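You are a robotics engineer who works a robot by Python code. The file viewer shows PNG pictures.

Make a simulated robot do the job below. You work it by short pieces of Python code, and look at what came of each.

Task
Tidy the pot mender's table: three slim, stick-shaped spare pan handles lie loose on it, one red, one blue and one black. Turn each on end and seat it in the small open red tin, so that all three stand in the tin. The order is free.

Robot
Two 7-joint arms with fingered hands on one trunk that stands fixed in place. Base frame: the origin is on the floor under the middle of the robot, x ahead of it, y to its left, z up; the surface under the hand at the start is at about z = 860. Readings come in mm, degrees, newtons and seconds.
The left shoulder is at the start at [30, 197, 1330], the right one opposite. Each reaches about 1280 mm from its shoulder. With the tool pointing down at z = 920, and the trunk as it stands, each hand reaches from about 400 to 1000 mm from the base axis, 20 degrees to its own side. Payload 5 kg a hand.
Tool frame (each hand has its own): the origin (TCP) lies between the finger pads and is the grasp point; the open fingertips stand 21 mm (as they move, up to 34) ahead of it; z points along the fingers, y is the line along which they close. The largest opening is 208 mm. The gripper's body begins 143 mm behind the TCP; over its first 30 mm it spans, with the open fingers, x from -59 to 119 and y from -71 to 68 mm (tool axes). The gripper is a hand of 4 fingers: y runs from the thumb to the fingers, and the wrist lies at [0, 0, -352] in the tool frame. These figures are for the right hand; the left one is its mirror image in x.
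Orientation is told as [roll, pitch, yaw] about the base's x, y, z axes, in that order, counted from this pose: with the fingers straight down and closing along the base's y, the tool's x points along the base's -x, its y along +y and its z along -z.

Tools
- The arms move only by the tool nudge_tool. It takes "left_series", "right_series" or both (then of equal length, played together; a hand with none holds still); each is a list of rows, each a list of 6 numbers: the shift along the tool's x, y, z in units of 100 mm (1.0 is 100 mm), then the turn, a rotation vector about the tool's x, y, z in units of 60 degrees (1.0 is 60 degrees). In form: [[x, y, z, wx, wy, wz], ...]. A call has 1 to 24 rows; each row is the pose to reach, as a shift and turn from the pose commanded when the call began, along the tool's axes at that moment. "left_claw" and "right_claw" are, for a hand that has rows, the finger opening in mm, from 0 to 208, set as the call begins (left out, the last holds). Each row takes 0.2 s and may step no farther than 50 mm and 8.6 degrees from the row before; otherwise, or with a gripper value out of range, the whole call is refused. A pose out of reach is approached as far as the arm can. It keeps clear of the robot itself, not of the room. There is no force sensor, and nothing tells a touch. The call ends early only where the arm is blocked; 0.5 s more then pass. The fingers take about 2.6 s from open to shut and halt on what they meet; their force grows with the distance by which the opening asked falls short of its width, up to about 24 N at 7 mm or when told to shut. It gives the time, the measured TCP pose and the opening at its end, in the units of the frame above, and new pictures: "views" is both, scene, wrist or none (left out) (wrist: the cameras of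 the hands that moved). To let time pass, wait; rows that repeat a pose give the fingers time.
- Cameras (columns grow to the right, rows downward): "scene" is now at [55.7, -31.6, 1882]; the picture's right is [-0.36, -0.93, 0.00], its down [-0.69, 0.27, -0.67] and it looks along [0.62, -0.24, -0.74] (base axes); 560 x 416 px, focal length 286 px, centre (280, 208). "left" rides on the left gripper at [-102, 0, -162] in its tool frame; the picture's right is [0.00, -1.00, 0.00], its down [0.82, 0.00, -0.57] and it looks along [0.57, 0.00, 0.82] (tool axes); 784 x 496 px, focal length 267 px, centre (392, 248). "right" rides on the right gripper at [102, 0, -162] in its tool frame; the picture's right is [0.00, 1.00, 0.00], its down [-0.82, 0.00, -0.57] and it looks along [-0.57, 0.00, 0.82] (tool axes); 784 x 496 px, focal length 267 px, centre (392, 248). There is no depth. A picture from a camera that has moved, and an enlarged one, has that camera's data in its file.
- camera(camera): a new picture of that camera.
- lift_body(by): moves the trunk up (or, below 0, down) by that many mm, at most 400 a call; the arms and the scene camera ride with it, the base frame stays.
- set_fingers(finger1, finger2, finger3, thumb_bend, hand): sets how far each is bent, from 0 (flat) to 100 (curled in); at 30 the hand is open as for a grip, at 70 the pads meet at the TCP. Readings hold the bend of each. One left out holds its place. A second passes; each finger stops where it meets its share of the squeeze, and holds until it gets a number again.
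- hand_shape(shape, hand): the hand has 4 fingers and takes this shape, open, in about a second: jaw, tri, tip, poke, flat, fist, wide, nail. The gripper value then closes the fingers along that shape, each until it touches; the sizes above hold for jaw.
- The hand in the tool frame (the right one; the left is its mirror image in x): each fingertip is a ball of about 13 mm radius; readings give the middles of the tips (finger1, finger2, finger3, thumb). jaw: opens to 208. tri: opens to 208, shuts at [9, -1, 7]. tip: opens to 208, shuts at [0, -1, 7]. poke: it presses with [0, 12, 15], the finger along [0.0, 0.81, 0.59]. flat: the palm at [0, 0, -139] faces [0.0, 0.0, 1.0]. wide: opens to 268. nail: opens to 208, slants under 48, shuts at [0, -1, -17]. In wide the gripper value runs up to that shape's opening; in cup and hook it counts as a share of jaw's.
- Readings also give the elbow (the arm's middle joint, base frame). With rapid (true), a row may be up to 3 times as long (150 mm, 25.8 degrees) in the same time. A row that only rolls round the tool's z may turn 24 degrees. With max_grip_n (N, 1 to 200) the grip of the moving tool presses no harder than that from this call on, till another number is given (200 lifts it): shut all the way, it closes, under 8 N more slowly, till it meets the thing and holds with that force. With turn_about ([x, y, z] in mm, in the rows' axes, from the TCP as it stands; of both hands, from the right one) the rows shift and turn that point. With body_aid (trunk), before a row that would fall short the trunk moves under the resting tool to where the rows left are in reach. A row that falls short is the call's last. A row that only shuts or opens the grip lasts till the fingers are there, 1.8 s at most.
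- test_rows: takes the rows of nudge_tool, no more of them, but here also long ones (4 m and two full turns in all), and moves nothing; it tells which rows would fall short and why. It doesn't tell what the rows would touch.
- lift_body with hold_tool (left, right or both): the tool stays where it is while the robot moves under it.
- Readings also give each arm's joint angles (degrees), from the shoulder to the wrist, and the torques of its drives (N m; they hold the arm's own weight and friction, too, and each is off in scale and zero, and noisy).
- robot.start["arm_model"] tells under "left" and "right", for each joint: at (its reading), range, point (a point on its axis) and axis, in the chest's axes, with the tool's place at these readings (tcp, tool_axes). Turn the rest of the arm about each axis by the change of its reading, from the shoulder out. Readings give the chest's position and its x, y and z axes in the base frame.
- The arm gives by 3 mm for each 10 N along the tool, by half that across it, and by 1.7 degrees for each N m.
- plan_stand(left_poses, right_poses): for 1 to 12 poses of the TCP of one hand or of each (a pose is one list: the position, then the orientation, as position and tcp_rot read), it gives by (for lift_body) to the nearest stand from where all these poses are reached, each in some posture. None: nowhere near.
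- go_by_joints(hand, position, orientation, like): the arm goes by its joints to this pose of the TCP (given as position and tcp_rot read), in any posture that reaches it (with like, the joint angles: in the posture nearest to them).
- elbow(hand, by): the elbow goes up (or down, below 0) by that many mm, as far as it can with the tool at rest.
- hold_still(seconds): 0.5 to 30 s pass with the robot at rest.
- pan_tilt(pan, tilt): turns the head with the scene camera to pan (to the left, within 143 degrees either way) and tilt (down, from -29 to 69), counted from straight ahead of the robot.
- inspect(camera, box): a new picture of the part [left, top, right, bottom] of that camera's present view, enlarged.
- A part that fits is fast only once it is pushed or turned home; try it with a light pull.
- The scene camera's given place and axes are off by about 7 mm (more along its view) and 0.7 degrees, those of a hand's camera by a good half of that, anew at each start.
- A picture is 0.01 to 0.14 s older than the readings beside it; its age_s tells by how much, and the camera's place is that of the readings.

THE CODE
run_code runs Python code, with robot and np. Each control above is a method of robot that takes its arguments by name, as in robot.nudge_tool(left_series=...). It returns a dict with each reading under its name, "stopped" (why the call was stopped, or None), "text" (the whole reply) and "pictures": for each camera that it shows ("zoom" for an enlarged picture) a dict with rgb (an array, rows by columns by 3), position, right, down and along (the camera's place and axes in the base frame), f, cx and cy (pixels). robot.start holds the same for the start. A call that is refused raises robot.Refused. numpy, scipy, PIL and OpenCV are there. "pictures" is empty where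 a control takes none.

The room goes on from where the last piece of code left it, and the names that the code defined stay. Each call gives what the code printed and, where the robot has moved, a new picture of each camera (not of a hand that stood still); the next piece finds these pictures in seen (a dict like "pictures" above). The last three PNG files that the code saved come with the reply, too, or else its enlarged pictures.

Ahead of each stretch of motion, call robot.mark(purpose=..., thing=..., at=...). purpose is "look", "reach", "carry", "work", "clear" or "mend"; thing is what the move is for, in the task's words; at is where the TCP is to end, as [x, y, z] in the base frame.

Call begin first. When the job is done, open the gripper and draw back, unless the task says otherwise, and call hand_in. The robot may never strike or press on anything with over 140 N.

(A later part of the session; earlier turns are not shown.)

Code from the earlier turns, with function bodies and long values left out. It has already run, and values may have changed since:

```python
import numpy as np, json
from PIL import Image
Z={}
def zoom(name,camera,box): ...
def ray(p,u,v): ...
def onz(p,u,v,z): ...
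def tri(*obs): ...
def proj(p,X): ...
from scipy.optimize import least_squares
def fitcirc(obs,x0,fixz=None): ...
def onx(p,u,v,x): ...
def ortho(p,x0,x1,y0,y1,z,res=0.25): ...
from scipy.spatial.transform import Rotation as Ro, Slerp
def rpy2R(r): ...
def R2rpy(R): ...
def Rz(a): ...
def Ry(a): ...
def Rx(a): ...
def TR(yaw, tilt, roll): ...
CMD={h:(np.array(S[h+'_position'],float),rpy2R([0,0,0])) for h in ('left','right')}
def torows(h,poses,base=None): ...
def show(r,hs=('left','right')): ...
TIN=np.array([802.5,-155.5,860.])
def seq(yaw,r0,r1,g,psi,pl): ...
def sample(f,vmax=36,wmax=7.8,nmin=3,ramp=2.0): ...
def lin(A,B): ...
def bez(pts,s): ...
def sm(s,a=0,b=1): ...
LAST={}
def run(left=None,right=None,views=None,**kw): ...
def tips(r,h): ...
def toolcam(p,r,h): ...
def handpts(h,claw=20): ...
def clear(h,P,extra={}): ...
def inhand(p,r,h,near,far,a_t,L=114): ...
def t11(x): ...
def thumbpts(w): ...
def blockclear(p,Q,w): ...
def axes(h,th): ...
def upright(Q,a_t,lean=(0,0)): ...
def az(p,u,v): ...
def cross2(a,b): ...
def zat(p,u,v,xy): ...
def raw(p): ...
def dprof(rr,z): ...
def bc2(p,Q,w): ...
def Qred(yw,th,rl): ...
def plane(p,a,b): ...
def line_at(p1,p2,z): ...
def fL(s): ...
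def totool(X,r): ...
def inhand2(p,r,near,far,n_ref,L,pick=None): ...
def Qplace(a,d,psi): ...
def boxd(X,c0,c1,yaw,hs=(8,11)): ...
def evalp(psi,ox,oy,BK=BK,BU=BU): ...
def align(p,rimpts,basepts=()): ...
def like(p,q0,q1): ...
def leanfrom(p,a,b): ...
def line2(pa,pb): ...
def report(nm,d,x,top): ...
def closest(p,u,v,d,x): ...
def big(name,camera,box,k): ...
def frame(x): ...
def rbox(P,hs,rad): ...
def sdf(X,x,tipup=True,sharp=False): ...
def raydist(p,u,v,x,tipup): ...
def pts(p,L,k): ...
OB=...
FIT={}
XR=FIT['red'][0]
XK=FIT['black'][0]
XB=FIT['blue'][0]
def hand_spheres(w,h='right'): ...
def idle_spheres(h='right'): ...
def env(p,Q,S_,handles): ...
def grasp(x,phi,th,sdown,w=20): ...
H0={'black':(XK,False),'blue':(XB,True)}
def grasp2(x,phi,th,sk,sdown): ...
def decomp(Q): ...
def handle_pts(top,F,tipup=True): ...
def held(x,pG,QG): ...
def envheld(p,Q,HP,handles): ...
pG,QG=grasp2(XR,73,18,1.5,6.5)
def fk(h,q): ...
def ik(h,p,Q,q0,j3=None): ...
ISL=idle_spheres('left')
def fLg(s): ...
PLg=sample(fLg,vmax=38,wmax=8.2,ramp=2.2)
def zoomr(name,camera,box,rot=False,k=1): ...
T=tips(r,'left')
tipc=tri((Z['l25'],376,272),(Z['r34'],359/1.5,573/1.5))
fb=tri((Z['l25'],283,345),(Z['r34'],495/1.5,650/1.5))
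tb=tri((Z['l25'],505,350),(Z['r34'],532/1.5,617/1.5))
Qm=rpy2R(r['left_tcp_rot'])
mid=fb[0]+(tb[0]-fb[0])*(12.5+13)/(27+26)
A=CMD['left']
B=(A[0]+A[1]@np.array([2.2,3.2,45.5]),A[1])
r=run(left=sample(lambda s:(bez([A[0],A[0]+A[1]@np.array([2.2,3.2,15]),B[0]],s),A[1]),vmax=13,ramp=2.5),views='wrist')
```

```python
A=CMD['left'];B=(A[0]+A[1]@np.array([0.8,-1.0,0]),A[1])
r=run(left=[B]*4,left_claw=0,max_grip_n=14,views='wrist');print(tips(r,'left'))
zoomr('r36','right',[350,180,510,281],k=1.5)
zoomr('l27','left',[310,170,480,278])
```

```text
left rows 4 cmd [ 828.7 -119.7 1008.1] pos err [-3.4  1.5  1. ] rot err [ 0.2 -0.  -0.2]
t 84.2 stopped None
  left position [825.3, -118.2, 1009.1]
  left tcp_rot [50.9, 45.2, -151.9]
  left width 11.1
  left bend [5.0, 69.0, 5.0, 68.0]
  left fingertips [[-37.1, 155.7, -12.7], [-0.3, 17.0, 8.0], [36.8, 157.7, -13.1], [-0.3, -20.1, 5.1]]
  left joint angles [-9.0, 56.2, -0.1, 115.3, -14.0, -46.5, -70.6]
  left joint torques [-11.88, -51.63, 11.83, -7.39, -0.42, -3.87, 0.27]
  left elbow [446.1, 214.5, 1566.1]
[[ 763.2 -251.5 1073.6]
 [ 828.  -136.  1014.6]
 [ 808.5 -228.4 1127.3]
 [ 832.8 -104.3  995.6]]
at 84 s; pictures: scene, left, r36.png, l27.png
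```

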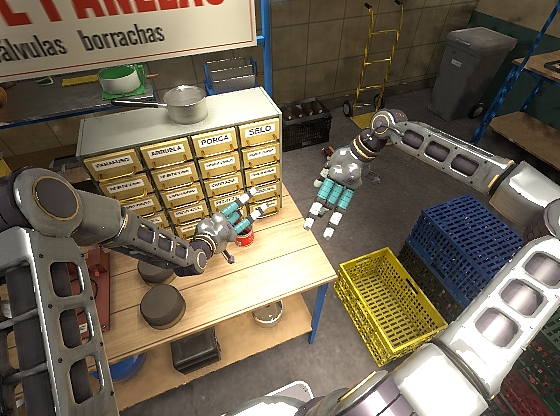

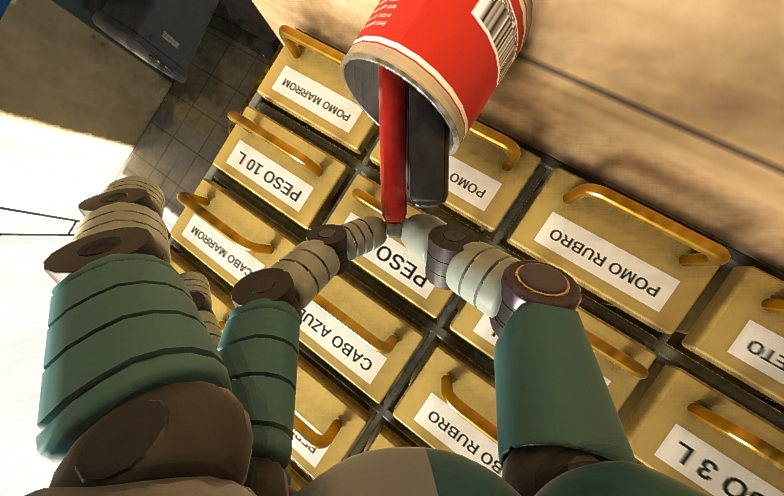

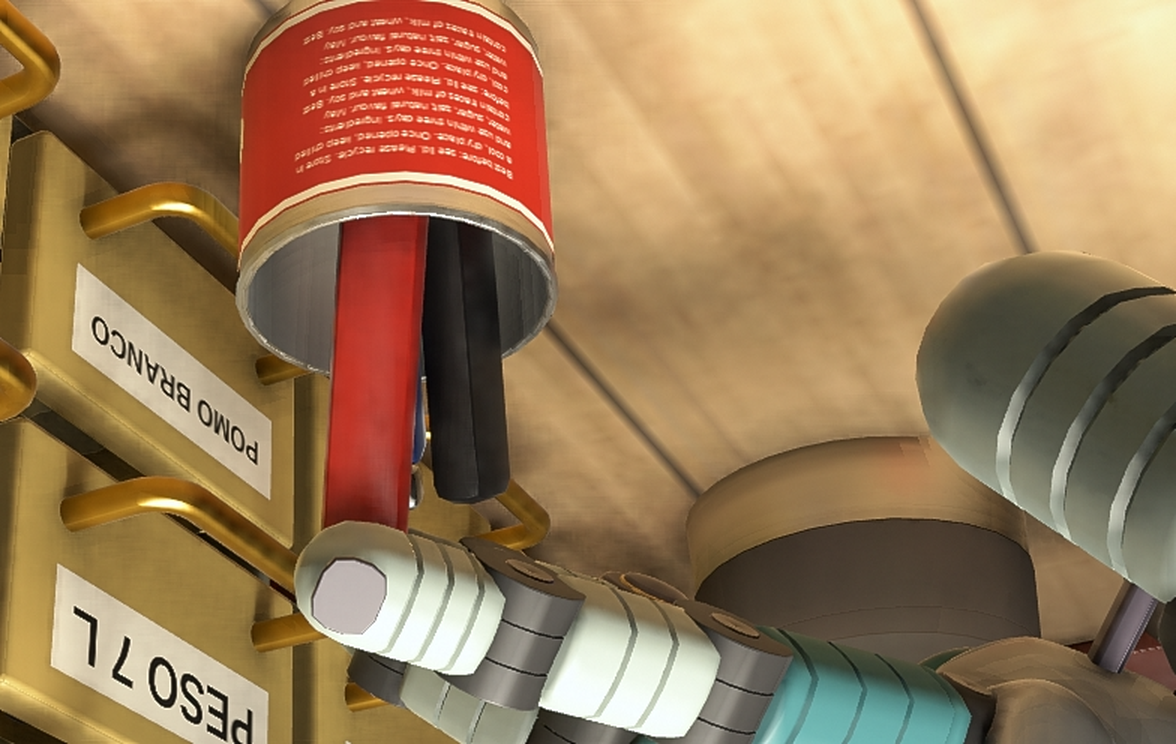

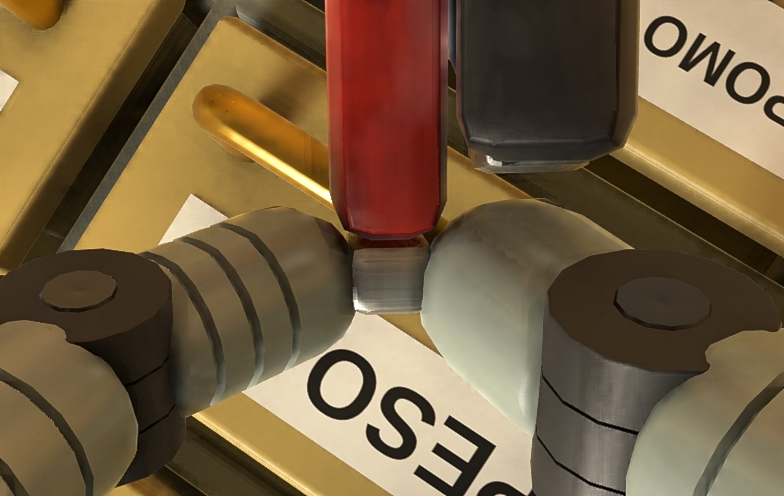

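```python
A=CMD['left']
HP,fT,aT=held(XR,pG,QG)
off=A[0]-pG   # command frame minus model frame
print('offset',off)
Qv=Qplace(aT,np.array([0,0,1.]),1)
f0=pG+QG@fT;f1=TIN+[13.3,-19.8,50]
Lq=lin((pG,QG),(pG,Qv))
def fm(s):
    Q=Lq(s)[1];return bez([f0,f0+[4,2,14],f1+[-8,-2,10],f1],s)-Q@fT,Q
Pm=sample(fm,vmax=14,wmax=6,ramp=2.5);print(len(Pm))
for p,Q in Pm: print(np.round(p+Q@fT-TIN),envheld(p,Q,HP,H0),env(p,Q,hand_spheres(12),H0),round((p[0]+ISL[:,:3]@Q[0]+ISL[:,3]).max()))
```

```text
offset [ 1.83470634 -1.01901797  5.11214637]
10
[-14. -25.  44.] {'wall': 5.6, 'hblack': 3.3, 'hblue': 1.9} {'bar': 5.7, 'front': 36.5, 'tin': 41.9, 'black': 10.5, 'blue': 5.3} 845
[-13. -24.  47.] {'wall': 6.3, 'hblack': 4.6, 'hblue': 3.1} {'bar': 8.4, 'front': 39.0, 'tin': 48.1, 'black': 12.3, 'blue': 9.0} 843
[-10. -23.  51.] {'wall': 7.5, 'hblack': 6.8, 'hblue': 4.6} {'bar': 15.3, 'front': 42.7, 'tin': 58.2, 'black': 18.6, 'blue': 17.1} 840
[ -6. -23.  54.] {'wall': 8.4, 'hblack': 8.8, 'hblue': 5.2} {'bar': 22.5, 'front': 45.6, 'tin': 67.0, 'black': 25.7, 'blue': 25.5} 838
[ -2. -22.  55.] {'wall': 8.8, 'hblack': 10.4, 'hblue': 5.0} {'bar': 28.7, 'front': 48.0, 'tin': 74.0, 'black': 31.4, 'blue': 33.1} 838
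[  2. -22.  56.] {'wall': 8.5, 'hblack': 11.8, 'hblue': 4.2} {'bar': 33.6, 'front': 50.1, 'tin': 78.9, 'black': 35.8, 'blue': 39.7} 838
[  7. -21.  55.] {'wall': 7.8, 'hblack': 13.4, 'hblue': 4.0} {'bar': 36.9, 'front': 52.1, 'tin': 81.6, 'black': 38.7, 'blue': 45.1} 840
[ 11. -20.  53.] {'wall': 6.6, 'hblack': 15.1, 'hblue': 5.0} {'bar': 38.8, 'front': 54.2, 'tin': 82.2, 'black': 41.2, 'blue': 49.3} 841
[ 13. -20.  51.] {'wall': 5.9, 'hblack': 16.1, 'hblue': 6.1} {'bar': 38.5, 'front': 55.0, 'tin': 81.4, 'black': 42.5, 'blue': 51.4} 842
[ 13. -20.  50.] {'wall': 5.6, 'hblack': 16.4, 'hblue': 6.5} {'bar': 38.0, 'front': 55.2, 'tin': 80.9, 'black': 42.9, 'blue': 52.1} 843
at 84 s; pictures: none, as the robot has not moved
```

```python
r=run(left=[(p+off,Q) for p,Q in Pm],views='wrist');print(tips(r,'left'))
zoomr('r37','right',[335,180,495,300],k=1.5)
zoomr('l28','left',[250,20,550,260])
zoom('s18','scene',[200,180,293,249])
```

```text
left rows 10 cmd [ 811.4 -177.4 1038.6] pos err [-1.2  2.6 -0.1] rot err [-0.  0. -0.]
t 86.8 stopped None
  left position [810.2, -174.8, 1038.5]
  left tcp_rot [-4.7, 71.9, 176.0]
  left width 10.5
  left bend [25.0, 68.0, 25.0, 68.0]
  left fingertips [[-36.9, 125.5, 5.7], [-0.3, 17.0, 8.0], [37.3, 125.1, 5.5], [-0.3, -20.1, 5.1]]
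  left joint angles [-43.9, 68.5, -11.7, 109.2, 44.6, -63.9, -106.2]
  left joint torques [-8.96, -55.51, 1.46, -8.73, -0.58, -4.24, 0.28]
  left elbow [365.8, -49.0, 1565.9]
[[ 805.2 -299.4  998.5]
 [ 817.9 -191.7 1035.3]
 [ 828.  -300.6 1069.1]
 [ 814.8 -154.6 1037.1]]
s18 {'position': [55.5, -36.7, 1882.1], 'right': [-0.3633, -0.9317, -0.0017], 'down': [-0.6923, 0.2712, -0.6687], 'along': [0.6235, -0.2418, -0.7435], 'f': 1723.2, 'cx': 481.7, 'cy': 168.9, 'age_s': 0.036, 'rgb': (416, 560, 3)}
at 87 s; pictures: scene, left, r37.png, l28.png, s18.png
```

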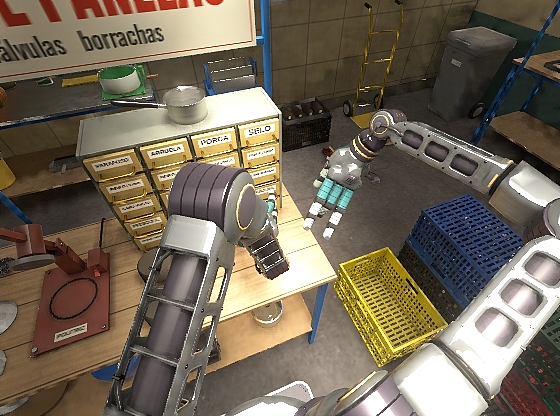

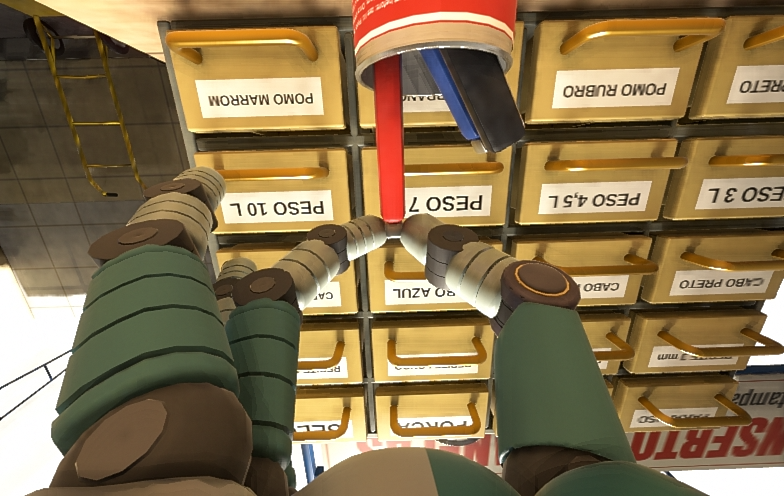

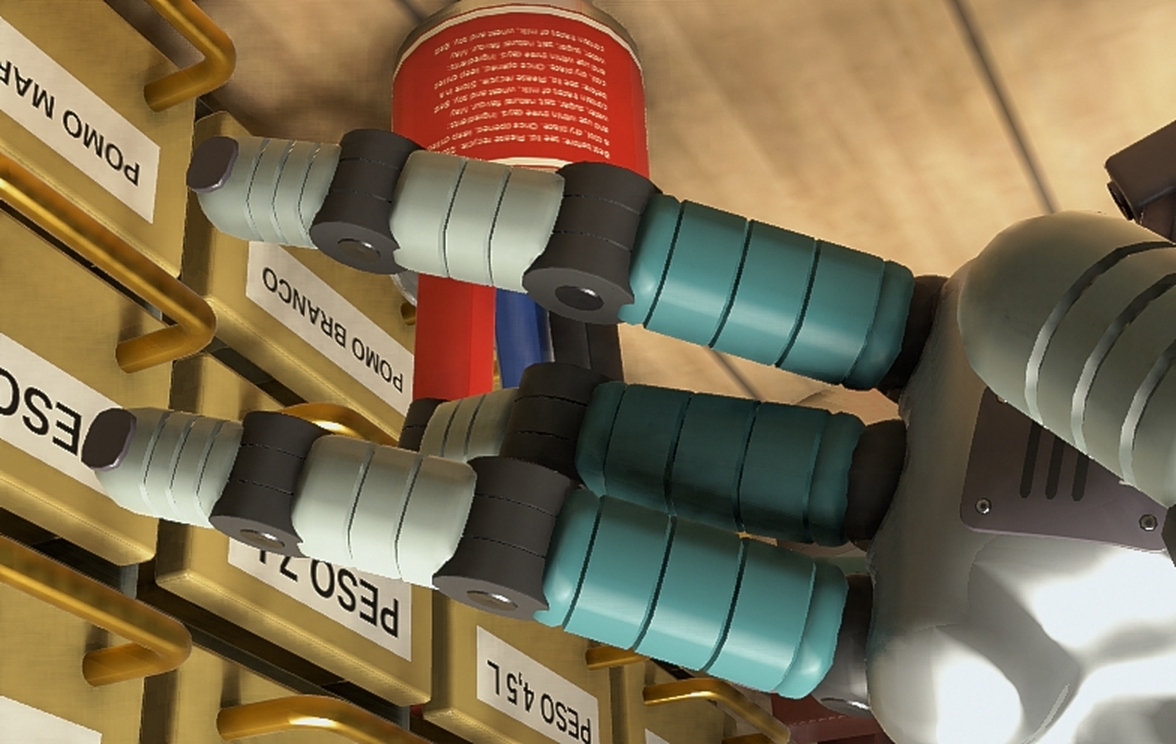

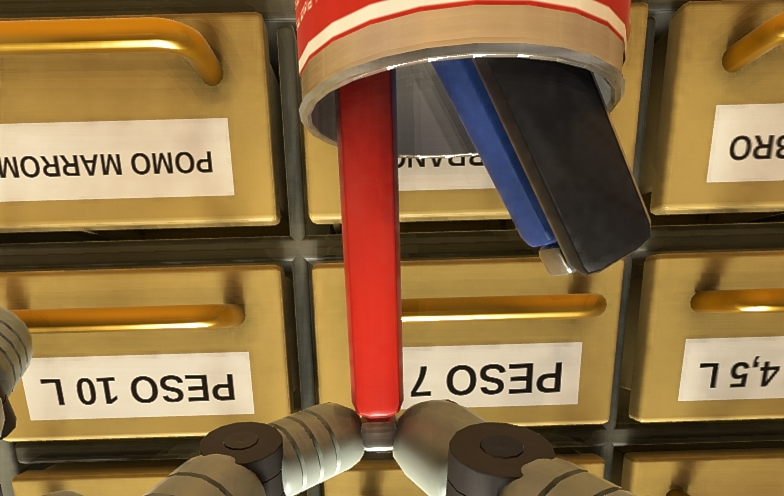

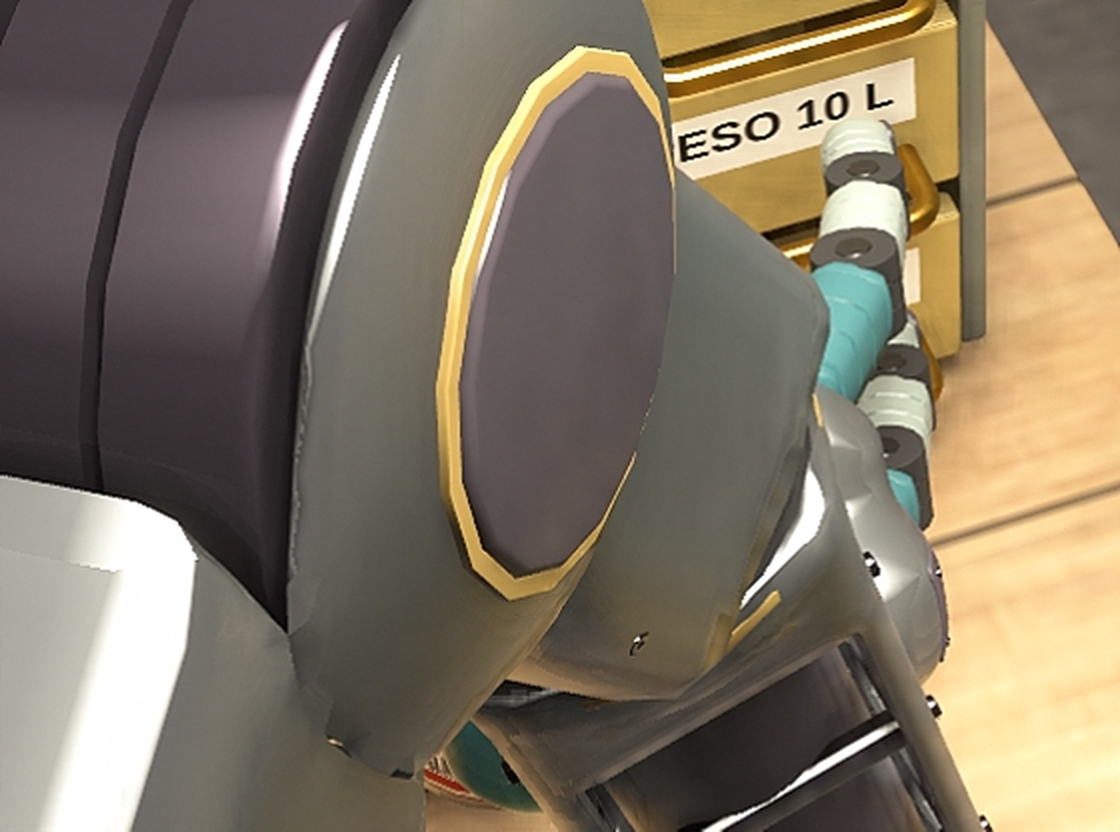

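```python
print('R');Rb=align(Z['r34'],[(u/1.5,v/1.5) for u,v in [(236,300),(255,255),(310,222),(390,211),(470,222),(535,260),(554,295),(535,335),(505,355),(250,335),(300,367)]],[(u/1.5,v/1.5) for u,v in [(245,50),(275,12),(510,12),(540,55)]])
Rb37=like(Z['r37'],Z['r34'],Rb)
print('L');Lb=align(Z['l28'],[(302,115),(320,92),(370,70),(440,55),(510,54),(580,67),(615,90),(619,105),(605,120),(315,135),(420,157),(470,155)])
print('lean L',leanfrom(Lb,(366,100),(377,400)),'lean R',leanfrom(Rb37,(456/1.5,285/1.5),(452.5/1.5,395/1.5)))
pa=plane(Lb,(366,100),(377,400));pb=plane(Rb37,(456/1.5,285/1.5),(452.5/1.5,395/1.5))
print([np.round(line_at(pa,pb,z)-TIN[:2],1) for z in (1030,960,910)])
xy=line_at(pa,pb,1030);print('top z',zat(Lb,378,448,xy-[8,0])-860,'plastic top',zat(Lb,378,416,xy-[10,0])-860)
print('blue tip',tri((Lb,560,262),(like(Z['r34'],Z['r34'],Rb),395/1.5,495/1.5))[0]-TIN)
```

```text
R
shift [ 2.8 -0.7 -5.4] rms 0.79
L
shift [-4.9 -5.6 -4.7] rms 0.49
lean L (array([ 0.01, -1.  ]), -1.0) lean R (array([ 0.86, -0.51]), 1.59)
[array([ 11.3, -23.9]), array([  8.3, -25.1]), array([  6.2, -26. ])]
top z 176.4000000000001 plastic top 164.5999999999999
blue tip [ 21.3  40.4 114.5]
at 87 s; pictures: none, as the robot has not moved
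```

```python
A=CMD['left'];f0=A[0]+A[1]@fT
rv=np.radians([1.0,-2.4,0])
def f(s):
    k=sm(s,0,0.35);Q=Ro.from_rotvec(rv*k).as_matrix()@A[1]
    return f0+np.array([6.3,5.3,0])*k+[0,0,-45.5*s]-Q@fT,Q
r0=LAST['r']
r=run(left=sample(f,vmax=9,ramp=2.5),views='wrist');print(tips(r,'left'))
zoomr('r38','right',[335,170,495,290],k=1.5)
zoomr('l29','left',[280,80,540,270])
```

```text
left rows 8 cmd [ 812.5 -174.3  992.7] pos err [-0.9  0.7  2.8] rot err [ 0.2 -0.2  0. ]
t 88.6 stopped None
  left position [811.6, -173.6, 995.5]
  left tcp_rot [-9.9, 74.4, 171.1]
  left width 10.4
  left bend [25.0, 69.0, 25.0, 68.0]
  left fingertips [[-36.9, 125.5, 5.7], [-0.3, 17.0, 8.0], [37.3, 125.1, 5.5], [-0.3, -20.1, 5.1]]
  left joint angles [-43.6, 75.4, -12.7, 106.0, 43.6, -68.3, -103.3]
  left joint torques [-8.76, -53.33, 1.02, -6.64, -0.33, -3.34, 0.29]
  left elbow [381.1, -75.4, 1515.1]
[[ 808.7 -297.3  952.6]
 [ 819.4 -190.4  992.3]
 [ 828.2 -300.  1024.2]
 [ 816.2 -153.4  994.8]]
at 89 s; pictures: scene, left, r38.png, l29.png
```

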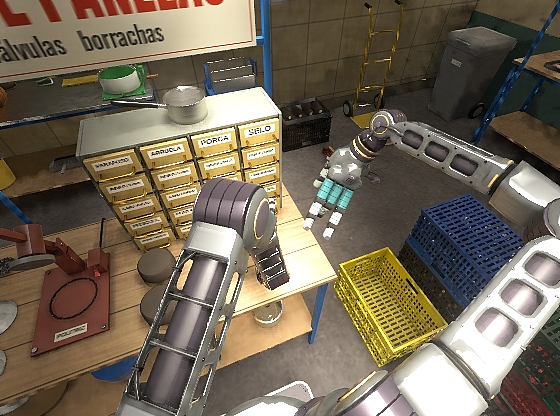

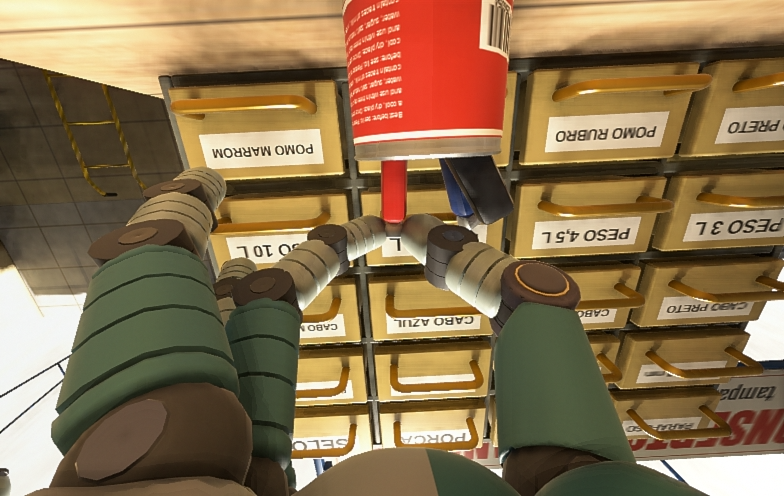

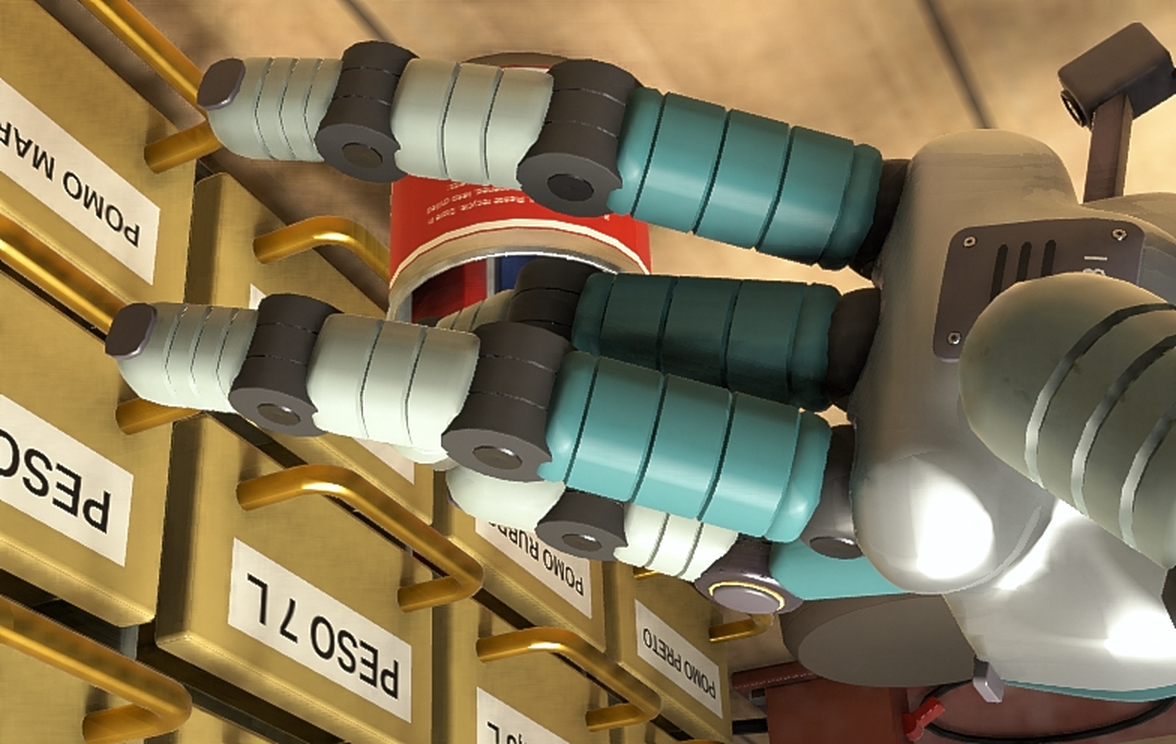

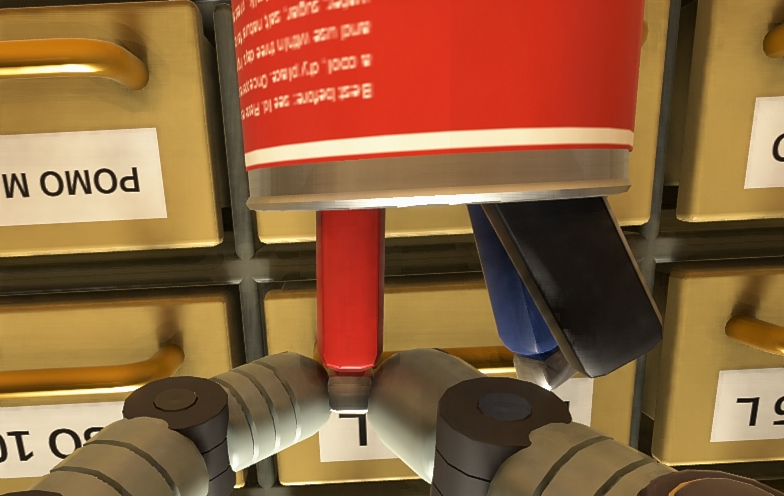

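```python
Lc=align(Z['l29'],[(246,203),(300,200),(400,197),(500,193),(600,188),(631,187),(300,209),(400,207),(500,204),(600,196)])
for xy in (np.array([806.,-176]),np.array([809.,-176])): print(zat(Lc,349,410,xy)-860,zat(Lc,349,370,xy-[2,0])-860)
Lc2=like(Z['l29'],Z['l28'],Lb);print(zat(Lc2,349,410,np.array([807.,-176]))-860,Lc['position'],Lc2['position'])
print(leanfrom(Lc,(351,215),(349,365)))
```

```text
shift [ 6.2 -4.  -5. ] rms 0.59
128.0 116.89999999999998
129.0 117.60000000000002
132.0 [ 632.96022151 -176.51489344  934.3332466 ] [ 621.85852835 -178.13438045  934.55767433]
(array([ 0.02, -1.  ]), 3.03)
at 89 s; pictures: none, as the robot has not moved
```

```python
r=run(left=[CMD['left']]*3,left_claw=28,views='wrist');print(tips(r,'left'))
zoomr('l30','left',[280,80,540,270])
zoomr('r39','right',[335,170,495,290],k=1.5)
```

```text
left rows 3 cmd [ 812.5 -174.3  992.7] pos err [-1.2  1.1  0.8] rot err [ 0.2 -0.1  0. ]
t 90.2 stopped None
  left position [811.3, -173.2, 993.5]
  left tcp_rot [-9.8, 74.3, 171.2]
  left width 28.3
  left bend [0.0, 65.0, 0.0, 64.0]
  left fingertips [[-36.8, 164.5, -20.5], [0.0, 26.8, 9.4], [37.0, 162.2, -18.1], [1.1, -29.1, 4.4]]
  left joint angles [-43.5, 75.4, -12.7, 106.1, 43.5, -68.1, -103.2]
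  left joint torques [-9.9, -55.6, 0.8, -7.85, -0.25, -4.22, 0.27]
  left elbow [377.9, -73.8, 1513.2]
[[ 783.5 -336.5  956. ]
 [ 820.7 -199.8  989.8]
 [ 805.6 -337.2 1026.5]
 [ 815.5 -144.1  994.7]]
at 90 s; pictures: scene, left, l30.png, r39.png
```

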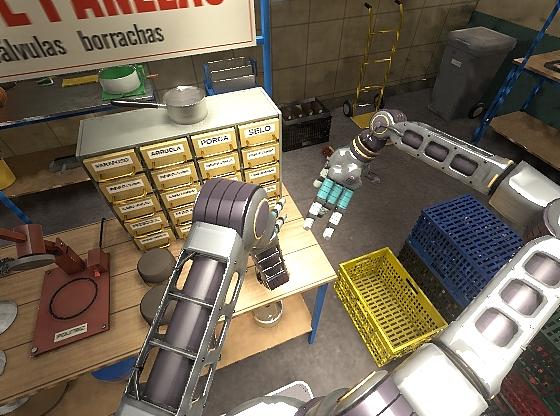

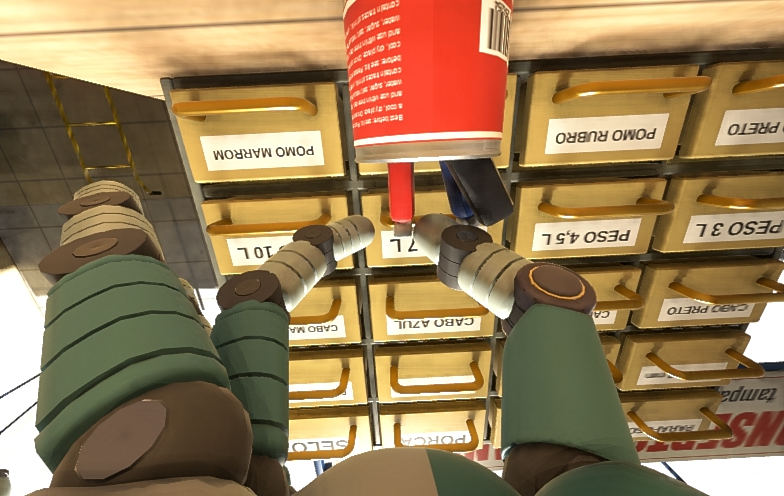

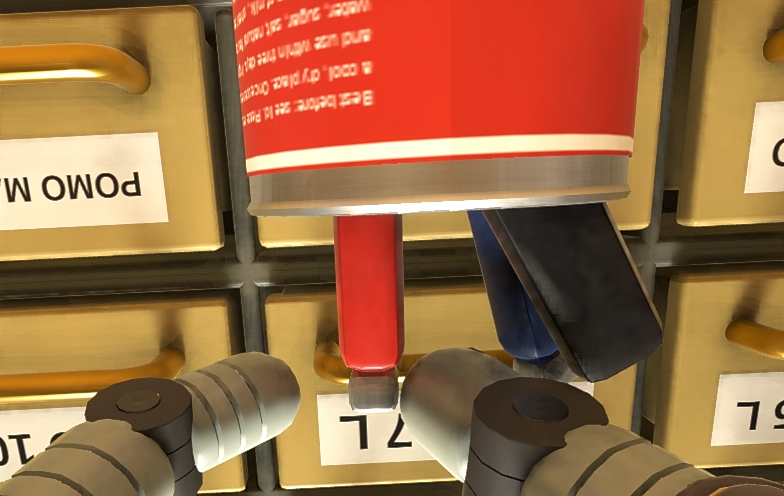

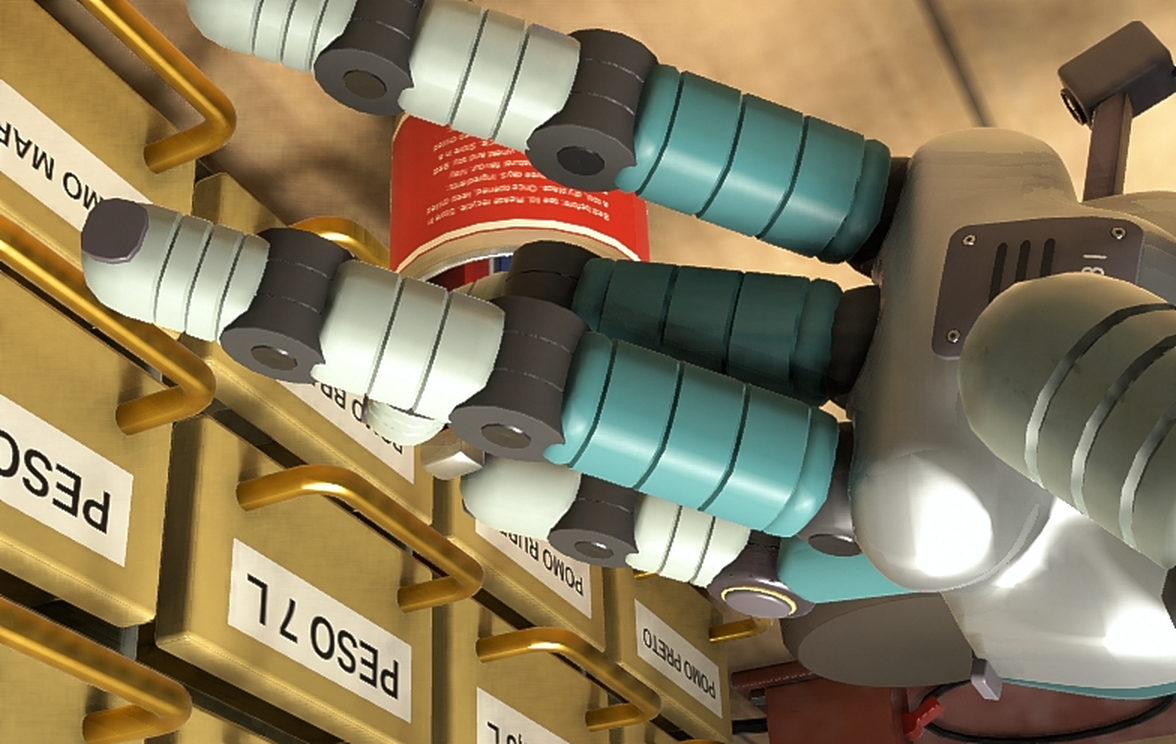

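```python
r=LAST['r']
Ld=align(Z['l30'],[(247,208),(300,204),(400,202),(500,197),(600,191),(631,191),(300,216),(400,213),(500,210),(600,202)])
Ld2=like(Z['l30'],Z['l28'],Lb)
print('red lean',leanfrom(Ld2,(369,222),(371.5,362)))
Rb39=like(Z['r39'],Z['r34'],Rb)
print('red tip',tri((Ld2,373,405),(Rb39,452/1.5,462/1.5)),)
redtop=tri((Ld2,373,405),(Rb39,452/1.5,462/1.5))[0]-TIN;print(redtop)
XR2=np.array([redtop[0],redtop[1],131,0.01,0,80])
# refit black and blue with the newer views
L25=align(raw(Z['l25']),[(347,75),(355,65),(385,72),(420,100),(442,130),(436,148),(360,98),(372,118)],[(497,25),(491,57)])
Lb25=like(Z['l25'],raw(Z['l25']),L25)
OB2={'black':(OB['black'][0]+pts(Lb,[(478,62),(520,160),(565,262),(597,78),(650,225),(620,258),(585,274)],1)+pts(Rb,[(425,250),(423,380),(432,480),(492,240),(508,470),(470,503)],1.5),False,XK),
'blue':(OB['blue'][0]+pts(Lb,[(434,65),(480,160),(520,238),(540,262),(555,276)],1)+pts(Rb,[(424,400),(421,455),(419,490)],1.5),True,XB)}
for nm,(obs,tu,x0) in OB2.items():
  best=None
  for tw in (x0[5]-30,x0[5],x0[5]+30):
    def res(x):
        out=[raydist(p,u,v,x,tu) for p,u,v in obs];top,F=frame(x);ft=top-F[:,2]*128-TIN
        return out+[(ft[2]-8)*0.4,max(0,np.hypot(*ft[:2])-33)*0.5]
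    o=least_squares(res,list(x0[:5])+[tw],diff_step=1e-3)
    if best is None or o.cost<best.cost: best=o
  top,F=frame(best.x);print(nm,np.round(best.x,1),'foot',np.round(top-F[:,2]*128-TIN,1),'rms',round(np.sqrt(np.mean(best.fun**2)),2));FIT[nm]=(best.x,tu,best.cost)
```

```text
shift [ 7.7 -4.1 -4.7] rms 0.76
red lean (array([ 0.04, -1.  ]), 0.61)
red tip (array([ 818.4, -169.9,  993. ]), [0.1, 0.1])
[ 15.9 -14.4 133. ]
shift [-3.5 -1.7 -3. ] rms 1.46
black [  1.4  49.5 116.4  33.7  67.  116.1] foot [-26.3 -15.8   9.9] rms 0.86
blue [ 24.3  44.8 114.8  36.9  62.6  86.7] foot [-11.  -23.3  12.4] rms 0.99
at 90 s; pictures: none, as the robot has not moved
```

```python
XK=FIT['black'][0];XB=FIT['blue'][0];XR2=np.array([15,-14.5,131,0.01,0,80])
def pose2x(top,F):
    d=F[:,2];le=np.degrees(np.arccos(d[2]));az_=np.arctan2(d[1],d[0]);l=np.array([-np.sin(az_),np.cos(az_),0]);n=np.cross(l,d)
    return np.r_[top-TIN,le,np.degrees(az_),np.degrees(np.arctan2(F[:,0]@l,F[:,0]@n))]
def grasp3(x,phi,th,sk,sdown):   # phi counted in the untwisted frame
    x0=np.array(x,float).copy();x0[5]=0;return grasp2(x0,phi,th,sk,sdown)
def handle_pts2(top,F,tipup):
    o=[]
    for s in (np.linspace(14,128,14) if tipup else np.linspace(0,114,14)):
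        for a,b in [(8,0),(7,9.8),(0,11.1),(-7,9.8),(-8,0),(-7,-9.8),(0,-11.1),(7,-9.8)]: o.append(top+F[:,0]*a+F[:,1]*b-F[:,2]*s)
    if not tipup:
        for a,b in [(6.5,8.5),(-6.5,8.5),(6.5,-8.5),(-6.5,-8.5)]: o.append(top+F[:,0]*a+F[:,1]*b-F[:,2]*128)
    return np.array(o)
def held2(x,tipup,pG,QG):
    top,F=frame(x);return (handle_pts2(top,F,tipup)-pG)@QG, QG.T@(top-F[:,2]*128-pG), QG.T@F
def rest(x,tipup,pG,QG,lean,azi,dyaw,side=0):
    HP,fT,FT=held2(x,tipup,pG,QG);top,F=frame(x)
    d1=np.array([np.sin(np.radians(lean))*np.cos(np.radians(azi)),np.sin(np.radians(lean))*np.sin(np.radians(azi)),np.cos(np.radians(lean))])
    ax=np.cross(F[:,2],d1);Rm=Ro.from_rotvec(d1*np.radians(dyaw)).as_matrix()@Ro.from_rotvec(ax/np.linalg.norm(ax)*np.arcsin(np.linalg.norm(ax))).as_matrix()
    Q=Rm@QG;h=np.array([np.cos(np.radians(azi)),np.sin(np.radians(azi)),0]);lo,hi=-20,30
    for _ in range(14):
        m=(lo+hi)/2;p=TIN+h*m+[0,0,5]-Q@fT
        if envheld(p,Q,HP,{})['wall']>2.5: lo=m
        else: hi=m
    return p,Q,HP,fT,FT
def idlex(p,Q): return round(float(854-(p[0]+ISL[:,:3]@Q[0]+ISL[:,3]).max()),1)
HK={'blue':(XB,True),'red':(XR2,True)}
for phi in (56,64,72):
  for th in (18,30):
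    pK,QK=grasp3(XK,phi,th,0,9);print('black',phi,th,np.round(decomp(QK)),env(pK,QK,hand_spheres(34),HK),idlex(pK,QK))
pK,QK=grasp3(XK,64,28,0,9)
for azi in (95,110,125):
  for dy in (0,12):
    p,Q,HP,fT,FT=rest(XK,False,pK,QK,13,azi,dy);print(' rest',azi,dy,np.round(decomp(Q)),np.round(p+Q@fT-TIN),env(p,Q,hand_spheres(34),HK),envheld(p,Q,HP,HK),idlex(p,Q))
```

```text
black 56 18 [ -4.  56. 147.] {'bar': 32.7, 'front': 62.1, 'tin': 18.9, 'blue': 4.7, 'red': 2.5} -11.8
black 56 30 [-13.  47. 141.] {'bar': 32.9, 'front': 62.3, 'tin': 19.0, 'blue': 4.8, 'red': 3.6} -17.9
black 64 18 [-11.  61. 145.] {'bar': 36.2, 'front': 66.1, 'tin': 18.1, 'blue': 7.3, 'red': 7.3} 4.8
black 64 30 [-20.  51. 140.] {'bar': 36.4, 'front': 66.2, 'tin': 18.3, 'blue': 7.3, 'red': 7.7} -1.5
black 72 18 [-18.  65. 144.] {'bar': 40.0, 'front': 68.9, 'tin': 17.3, 'blue': 9.4, 'red': 12.1} 21.9
black 72 30 [-27.  56. 140.] {'bar': 40.2, 'front': 68.7, 'tin': 17.5, 'blue': 9.5, 'red': 12.2} 15.6
 rest 95 0 [ -2.  63. 165.] [-1. 11.  5.] {'bar': 39.1, 'front': 69.6, 'tin': 30.1, 'blue': 18.0, 'red': 2.0} {'wall': 2.6, 'hblue': -4.9, 'hred': 9.0} 13.4
 rest 95 12 [ 10.  60. 165.] [-1. 11.  5.] {'bar': 33.1, 'front': 63.6, 'tin': 29.9, 'blue': 14.7, 'red': -4.8} {'wall': 2.5, 'hblue': -5.7, 'hred': 10.2} -11.9
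 rest 110 0 [ -0.  66. 166.] [-4. 10.  5.] {'bar': 48.3, 'front': 78.9, 'tin': 29.9, 'blue': 23.6, 'red': 8.6} {'wall': 2.5, 'hblue': -3.0, 'hred': 9.0} 23.8
 rest 110 12 [ 11.  63. 165.] [-4. 11.  5.] {'bar': 42.5, 'front': 73.1, 'tin': 30.1, 'blue': 20.0, 'red': 2.6} {'wall': 2.6, 'hblue': -2.1, 'hred': 10.4} -1.1
 rest 125 0 [  1.  69. 168.] [-6.  8.  5.] {'bar': 56.5, 'front': 87.1, 'tin': 29.4, 'blue': 29.8, 'red': 12.9} {'wall': 2.5, 'hblue': -2.0, 'hred': 8.6} 33.2
 rest 125 12 [ 12.  66. 166.] [-6.  9.  5.] {'bar': 50.8, 'front': 81.4, 'tin': 29.8, 'blue': 26.8, 'red': 8.8} {'wall': 2.6, 'hblue': -0.8, 'hred': 9.7} 8.5
at 90 s; pictures: none, as the robot has not moved
```

```python
pK,QK=grasp3(XK,68,22,0,9);print(np.round(decomp(QK)),env(pK,QK,hand_spheres(34),HK),idlex(pK,QK))
for azi in (135,150,165):
  for dy in (-10,0,10):
    p,Q,HP,fT,FT=rest(XK,False,pK,QK,12,azi,dy);print(' rest',azi,dy,np.round(decomp(Q)),np.round(p+Q@fT-TIN),env(p,Q,hand_spheres(34),HK),envheld(p,Q,HP,HK),idlex(p,Q))
for azi in (140,155):
    p,Q,HP,fT,FT=rest(XK,False,pK,QK,12,azi,0)
    XK2=pose2x(p+Q@fT+Q@FT[:,2]*128,Q@FT);print('XK2',np.round(XK2,1))
    HB={'black':(XK2,False),'red':(XR2,True)}
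    for phi in (66,76,86):
      for th in (20,34):
        pB,QB_=grasp3(XB,phi,th,0,6.5);print('  blue',phi,th,np.round(decomp(QB_)),env(pB,QB_,hand_spheres(28),HB),idlex(pB,QB_))
```

```text
[-18.  60. 143.] {'bar': 38.1, 'front': 68.1, 'tin': 17.8, 'blue': 8.4, 'red': 9.7} 11.1
 rest 135 -10 [-10.  78. 173.] [-8.  8.  5.] {'bar': 61.2, 'front': 90.5, 'tin': 29.5, 'blue': 25.4, 'red': 22.3} {'wall': 2.5, 'hblue': -0.4, 'hred': 10.3} 72.2
 rest 135 0 [ -0.  76. 171.] [-8.  8.  5.] {'bar': 62.8, 'front': 93.4, 'tin': 29.6, 'blue': 29.5, 'red': 17.5} {'wall': 2.5, 'hblue': -0.5, 'hred': 9.8} 50.3
 rest 135 10 [  9.  75. 170.] [-8.  8.  5.] {'bar': 57.8, 'front': 88.4, 'tin': 29.7, 'blue': 33.6, 'red': 13.2} {'wall': 2.5, 'hblue': -0.9, 'hred': 10.1} 29.0
 rest 150 -10 [ -9.  79. 175.] [-11.   6.   5.] {'bar': 67.5, 'front': 97.2, 'tin': 29.7, 'blue': 28.0, 'red': 26.8} {'wall': 2.5, 'hblue': 0.3, 'hred': 11.2} 79.0
 rest 150 0 [  1.  78. 173.] [-10.   6.   5.] {'bar': 68.8, 'front': 99.3, 'tin': 29.5, 'blue': 32.2, 'red': 21.6} {'wall': 2.6, 'hblue': -1.1, 'hred': 10.0} 56.9
 rest 150 10 [ 10.  77. 172.] [-10.   6.   5.] {'bar': 63.5, 'front': 94.0, 'tin': 29.5, 'blue': 36.4, 'red': 16.9} {'wall': 2.5, 'hblue': -1.3, 'hred': 9.6} 35.4
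 rest 165 -10 [ -8.  80. 178.] [-13.   4.   5.] {'bar': 72.3, 'front': 102.3, 'tin': 30.2, 'blue': 30.8, 'red': 30.3} {'wall': 2.6, 'hblue': -0.5, 'hred': 12.6} 84.2
 rest 165 0 [  2.  79. 176.] [-12.   3.   5.] {'bar': 73.4, 'front': 103.7, 'tin': 29.8, 'blue': 34.8, 'red': 24.5} {'wall': 2.5, 'hblue': -1.3, 'hred': 10.7} 61.7
 rest 165 10 [ 11.  79. 174.] [-12.   3.   5.] {'bar': 67.7, 'front': 98.1, 'tin': 29.6, 'blue': 38.9, 'red': 19.3} {'wall': 2.5, 'hblue': -1.9, 'hred': 9.5} 40.0
XK2 [-29.2  24.5 130.2  12.  140.   46.6]
  blue 66 20 [-21.  60. 141.] {'bar': 16.4, 'front': 45.7, 'tin': 15.5, 'black': 18.0, 'red': 2.5} -10.4
  blue 66 34 [-32.  49. 134.] {'bar': 16.7, 'front': 45.9, 'tin': 15.8, 'black': 21.1, 'red': 5.4} -17.1
  blue 76 20 [-29.  66. 140.] {'bar': 20.4, 'front': 42.5, 'tin': 15.6, 'black': 9.6, 'red': 6.4} 10.8
  blue 76 34 [-40.  55. 135.] {'bar': 20.6, 'front': 42.3, 'tin': 15.8, 'black': 14.8, 'red': 8.9} 4.1
  blue 86 20 [-37.  72. 141.] {'bar': 24.5, 'front': 37.8, 'tin': 15.6, 'black': 4.9, 'red': 11.4} 31.8
  blue 86 34 [-47.  61. 137.] {'bar': 24.7, 'front': 37.6, 'tin': 15.9, 'black': 9.7, 'red': 12.1} 25.5
XK2 [-35.1  16.4 130.2  12.  155.   31.8]
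  blue 66 20 [-21.  60. 141.] {'bar': 16.4, 'front': 45.7, 'tin': 15.5, 'black': 20.2, 'red': 2.5} -10.4
  blue 66 34 [-32.  49. 134.] {'bar': 16.7, 'front': 45.9, 'tin': 15.8, 'black': 26.7, 'red': 5.4} -17.1
  blue 76 20 [-29.  66. 140.] {'bar': 20.4, 'front': 42.5, 'tin': 15.6, 'black': 14.1, 'red': 6.4} 10.8
  blue 76 34 [-40.  55. 135.] {'bar': 20.6, 'front': 42.3, 'tin': 15.8, 'black': 20.7, 'red': 8.9} 4.1
  blue 86 20 [-37.  72. 141.] {'bar': 24.5, 'front': 37.8, 'tin': 15.6, 'black': 8.9, 'red': 11.4} 31.8
  blue 86 34 [-47.  61. 137.] {'bar': 24.7, 'front': 37.6, 'tin': 15.9, 'black': 15.0, 'red': 12.1} 25.5
at 90 s; pictures: none, as the robot has not moved
```

```python
A=CMD['left'];Am=(A[0]-off,A[1])
HALL={'black':(XK,False),'blue':(XB,True),'red':(XR2,True)}
pK,QK=grasp3(XK,68,22,0,9);dK=frame(XK)[1][:,2]
preK=pK-QK[:,2]*22+dK*6
Lq=lin(Am,(preK,QK))
def f(s): return bez([Am[0],Am[0]+[-30,-5,8],Am[0]+[-58,5,22],preK-QK[:,2]*30+dK*14,preK],s),Lq(sm(s,0.2,0.9))[1]
Pm=sample(f,vmax=18,wmax=7,ramp=2.5);print(len(Pm))
for p,Q in [f(0.03),f(0.08)]+Pm: print(np.round(p-TIN),env(p,Q,hand_spheres(36),HALL),idlex(p,Q))
print(robot.test_rows(left_series=torows('left',[(p+off,Q) for p,Q in Pm]))['text'])
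```

```text
11
[  5. -18. 129.] {'bar': 27.3, 'front': 57.4, 'tin': 35.9, 'black': 3.1, 'blue': 9.8, 'red': 7.3} 14.9
[ -1. -19. 130.] {'bar': 32.8, 'front': 63.3, 'tin': 37.6, 'black': 7.6, 'blue': 13.4, 'red': 7.4} 20.8
[  5. -18. 129.] {'bar': 27.0, 'front': 57.1, 'tin': 35.8, 'black': 2.8, 'blue': 9.6, 'red': 7.4} 14.6
[ -5. -19. 132.] {'bar': 36.2, 'front': 66.9, 'tin': 38.7, 'black': 9.0, 'blue': 15.5, 'red': 8.5} 24.3
[-20. -14. 137.] {'bar': 51.2, 'front': 82.2, 'tin': 44.6, 'black': 11.9, 'blue': 24.6, 'red': 17.4} 39.5
[-30.  -4. 142.] {'bar': 62.1, 'front': 92.7, 'tin': 46.7, 'black': 12.7, 'blue': 30.4, 'red': 20.7} 48.9
[-35.   7. 144.] {'bar': 67.5, 'front': 97.9, 'tin': 45.8, 'black': 14.2, 'blue': 33.9, 'red': 24.5} 52.2
[-38.  17. 146.] {'bar': 70.3, 'front': 100.7, 'tin': 45.4, 'black': 16.8, 'blue': 36.7, 'red': 29.2} 52.6
[-39.  29. 146.] {'bar': 71.7, 'front': 101.5, 'tin': 45.6, 'black': 18.2, 'blue': 39.5, 'red': 33.2} 50.7
[-38.  41. 145.] {'bar': 71.4, 'front': 100.2, 'tin': 46.2, 'black': 18.1, 'blue': 42.6, 'red': 36.4} 46.0
[-31.  55. 139.] {'bar': 64.1, 'front': 93.5, 'tin': 45.1, 'black': 17.4, 'blue': 38.9, 'red': 37.5} 36.6
[-25.  56. 131.] {'bar': 56.4, 'front': 86.9, 'tin': 39.3, 'black': 12.8, 'blue': 29.3, 'red': 31.9} 30.0
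[-23.  55. 129.] {'bar': 54.1, 'front': 84.9, 'tin': 36.5, 'black': 10.6, 'blue': 26.6, 'red': 29.3} 27.9
every row is in reach
left fingertips at the last pose, as now bent (base frame): [[749.0, -253.0, 1063.0], [788.0, -126.0, 1004.0], [791.0, -219.0, 1114.0], [782.0, -77.0, 978.0]]
at 90 s; pictures: scene
```

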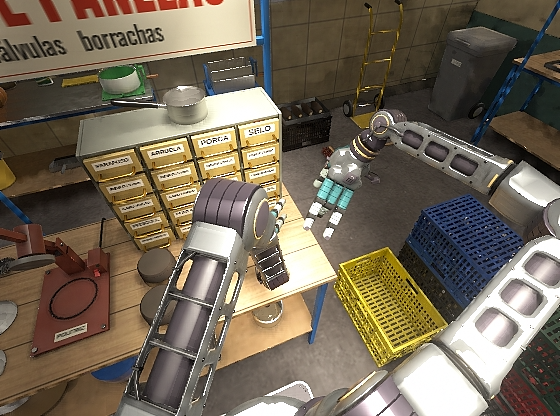

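```python
robot.mark(purpose='mend',thing='black handle',at=(pK+off).round().tolist())
r=run(left=[(p+off,Q) for p,Q in Pm],left_claw=36,views='wrist');print(tips(r,'left'))
zoomr('l31','left',[270,90,530,280])
zoomr('r40','right',[345,180,505,281],k=1.5)
```

```text
left rows 11 cmd [ 781.6 -101.9  993.9] pos err [-3.7  3.8  1.5] rot err [ 0.4  0.1 -0.3]
t 93.0 stopped None
  left position [777.9, -98.1, 995.4]
  left tcp_rot [45.1, 44.1, -142.4]
  left width 35.7
  left bend [0.0, 63.0, 0.0, 63.0]
  left fingertips [[-37.0, 164.2, -19.9], [0.1, 30.6, 8.5], [37.1, 164.5, -20.3], [-0.2, -33.9, 5.3]]
  left joint angles [-20.9, 56.8, -4.7, 122.2, 10.6, -53.8, -72.5]
  left joint torques [-10.09, -49.3, 8.1, -6.18, -0.65, -3.5, 0.34]
  left elbow [429.9, 137.6, 1595.7]
[[ 747.1 -250.3 1063.3]
 [ 786.2 -126.6 1006.7]
 [ 788.9 -218.  1115.2]
 [ 780.8  -70.4  975.3]]
at 93 s; pictures: scene, left, l31.png, r40.png
```

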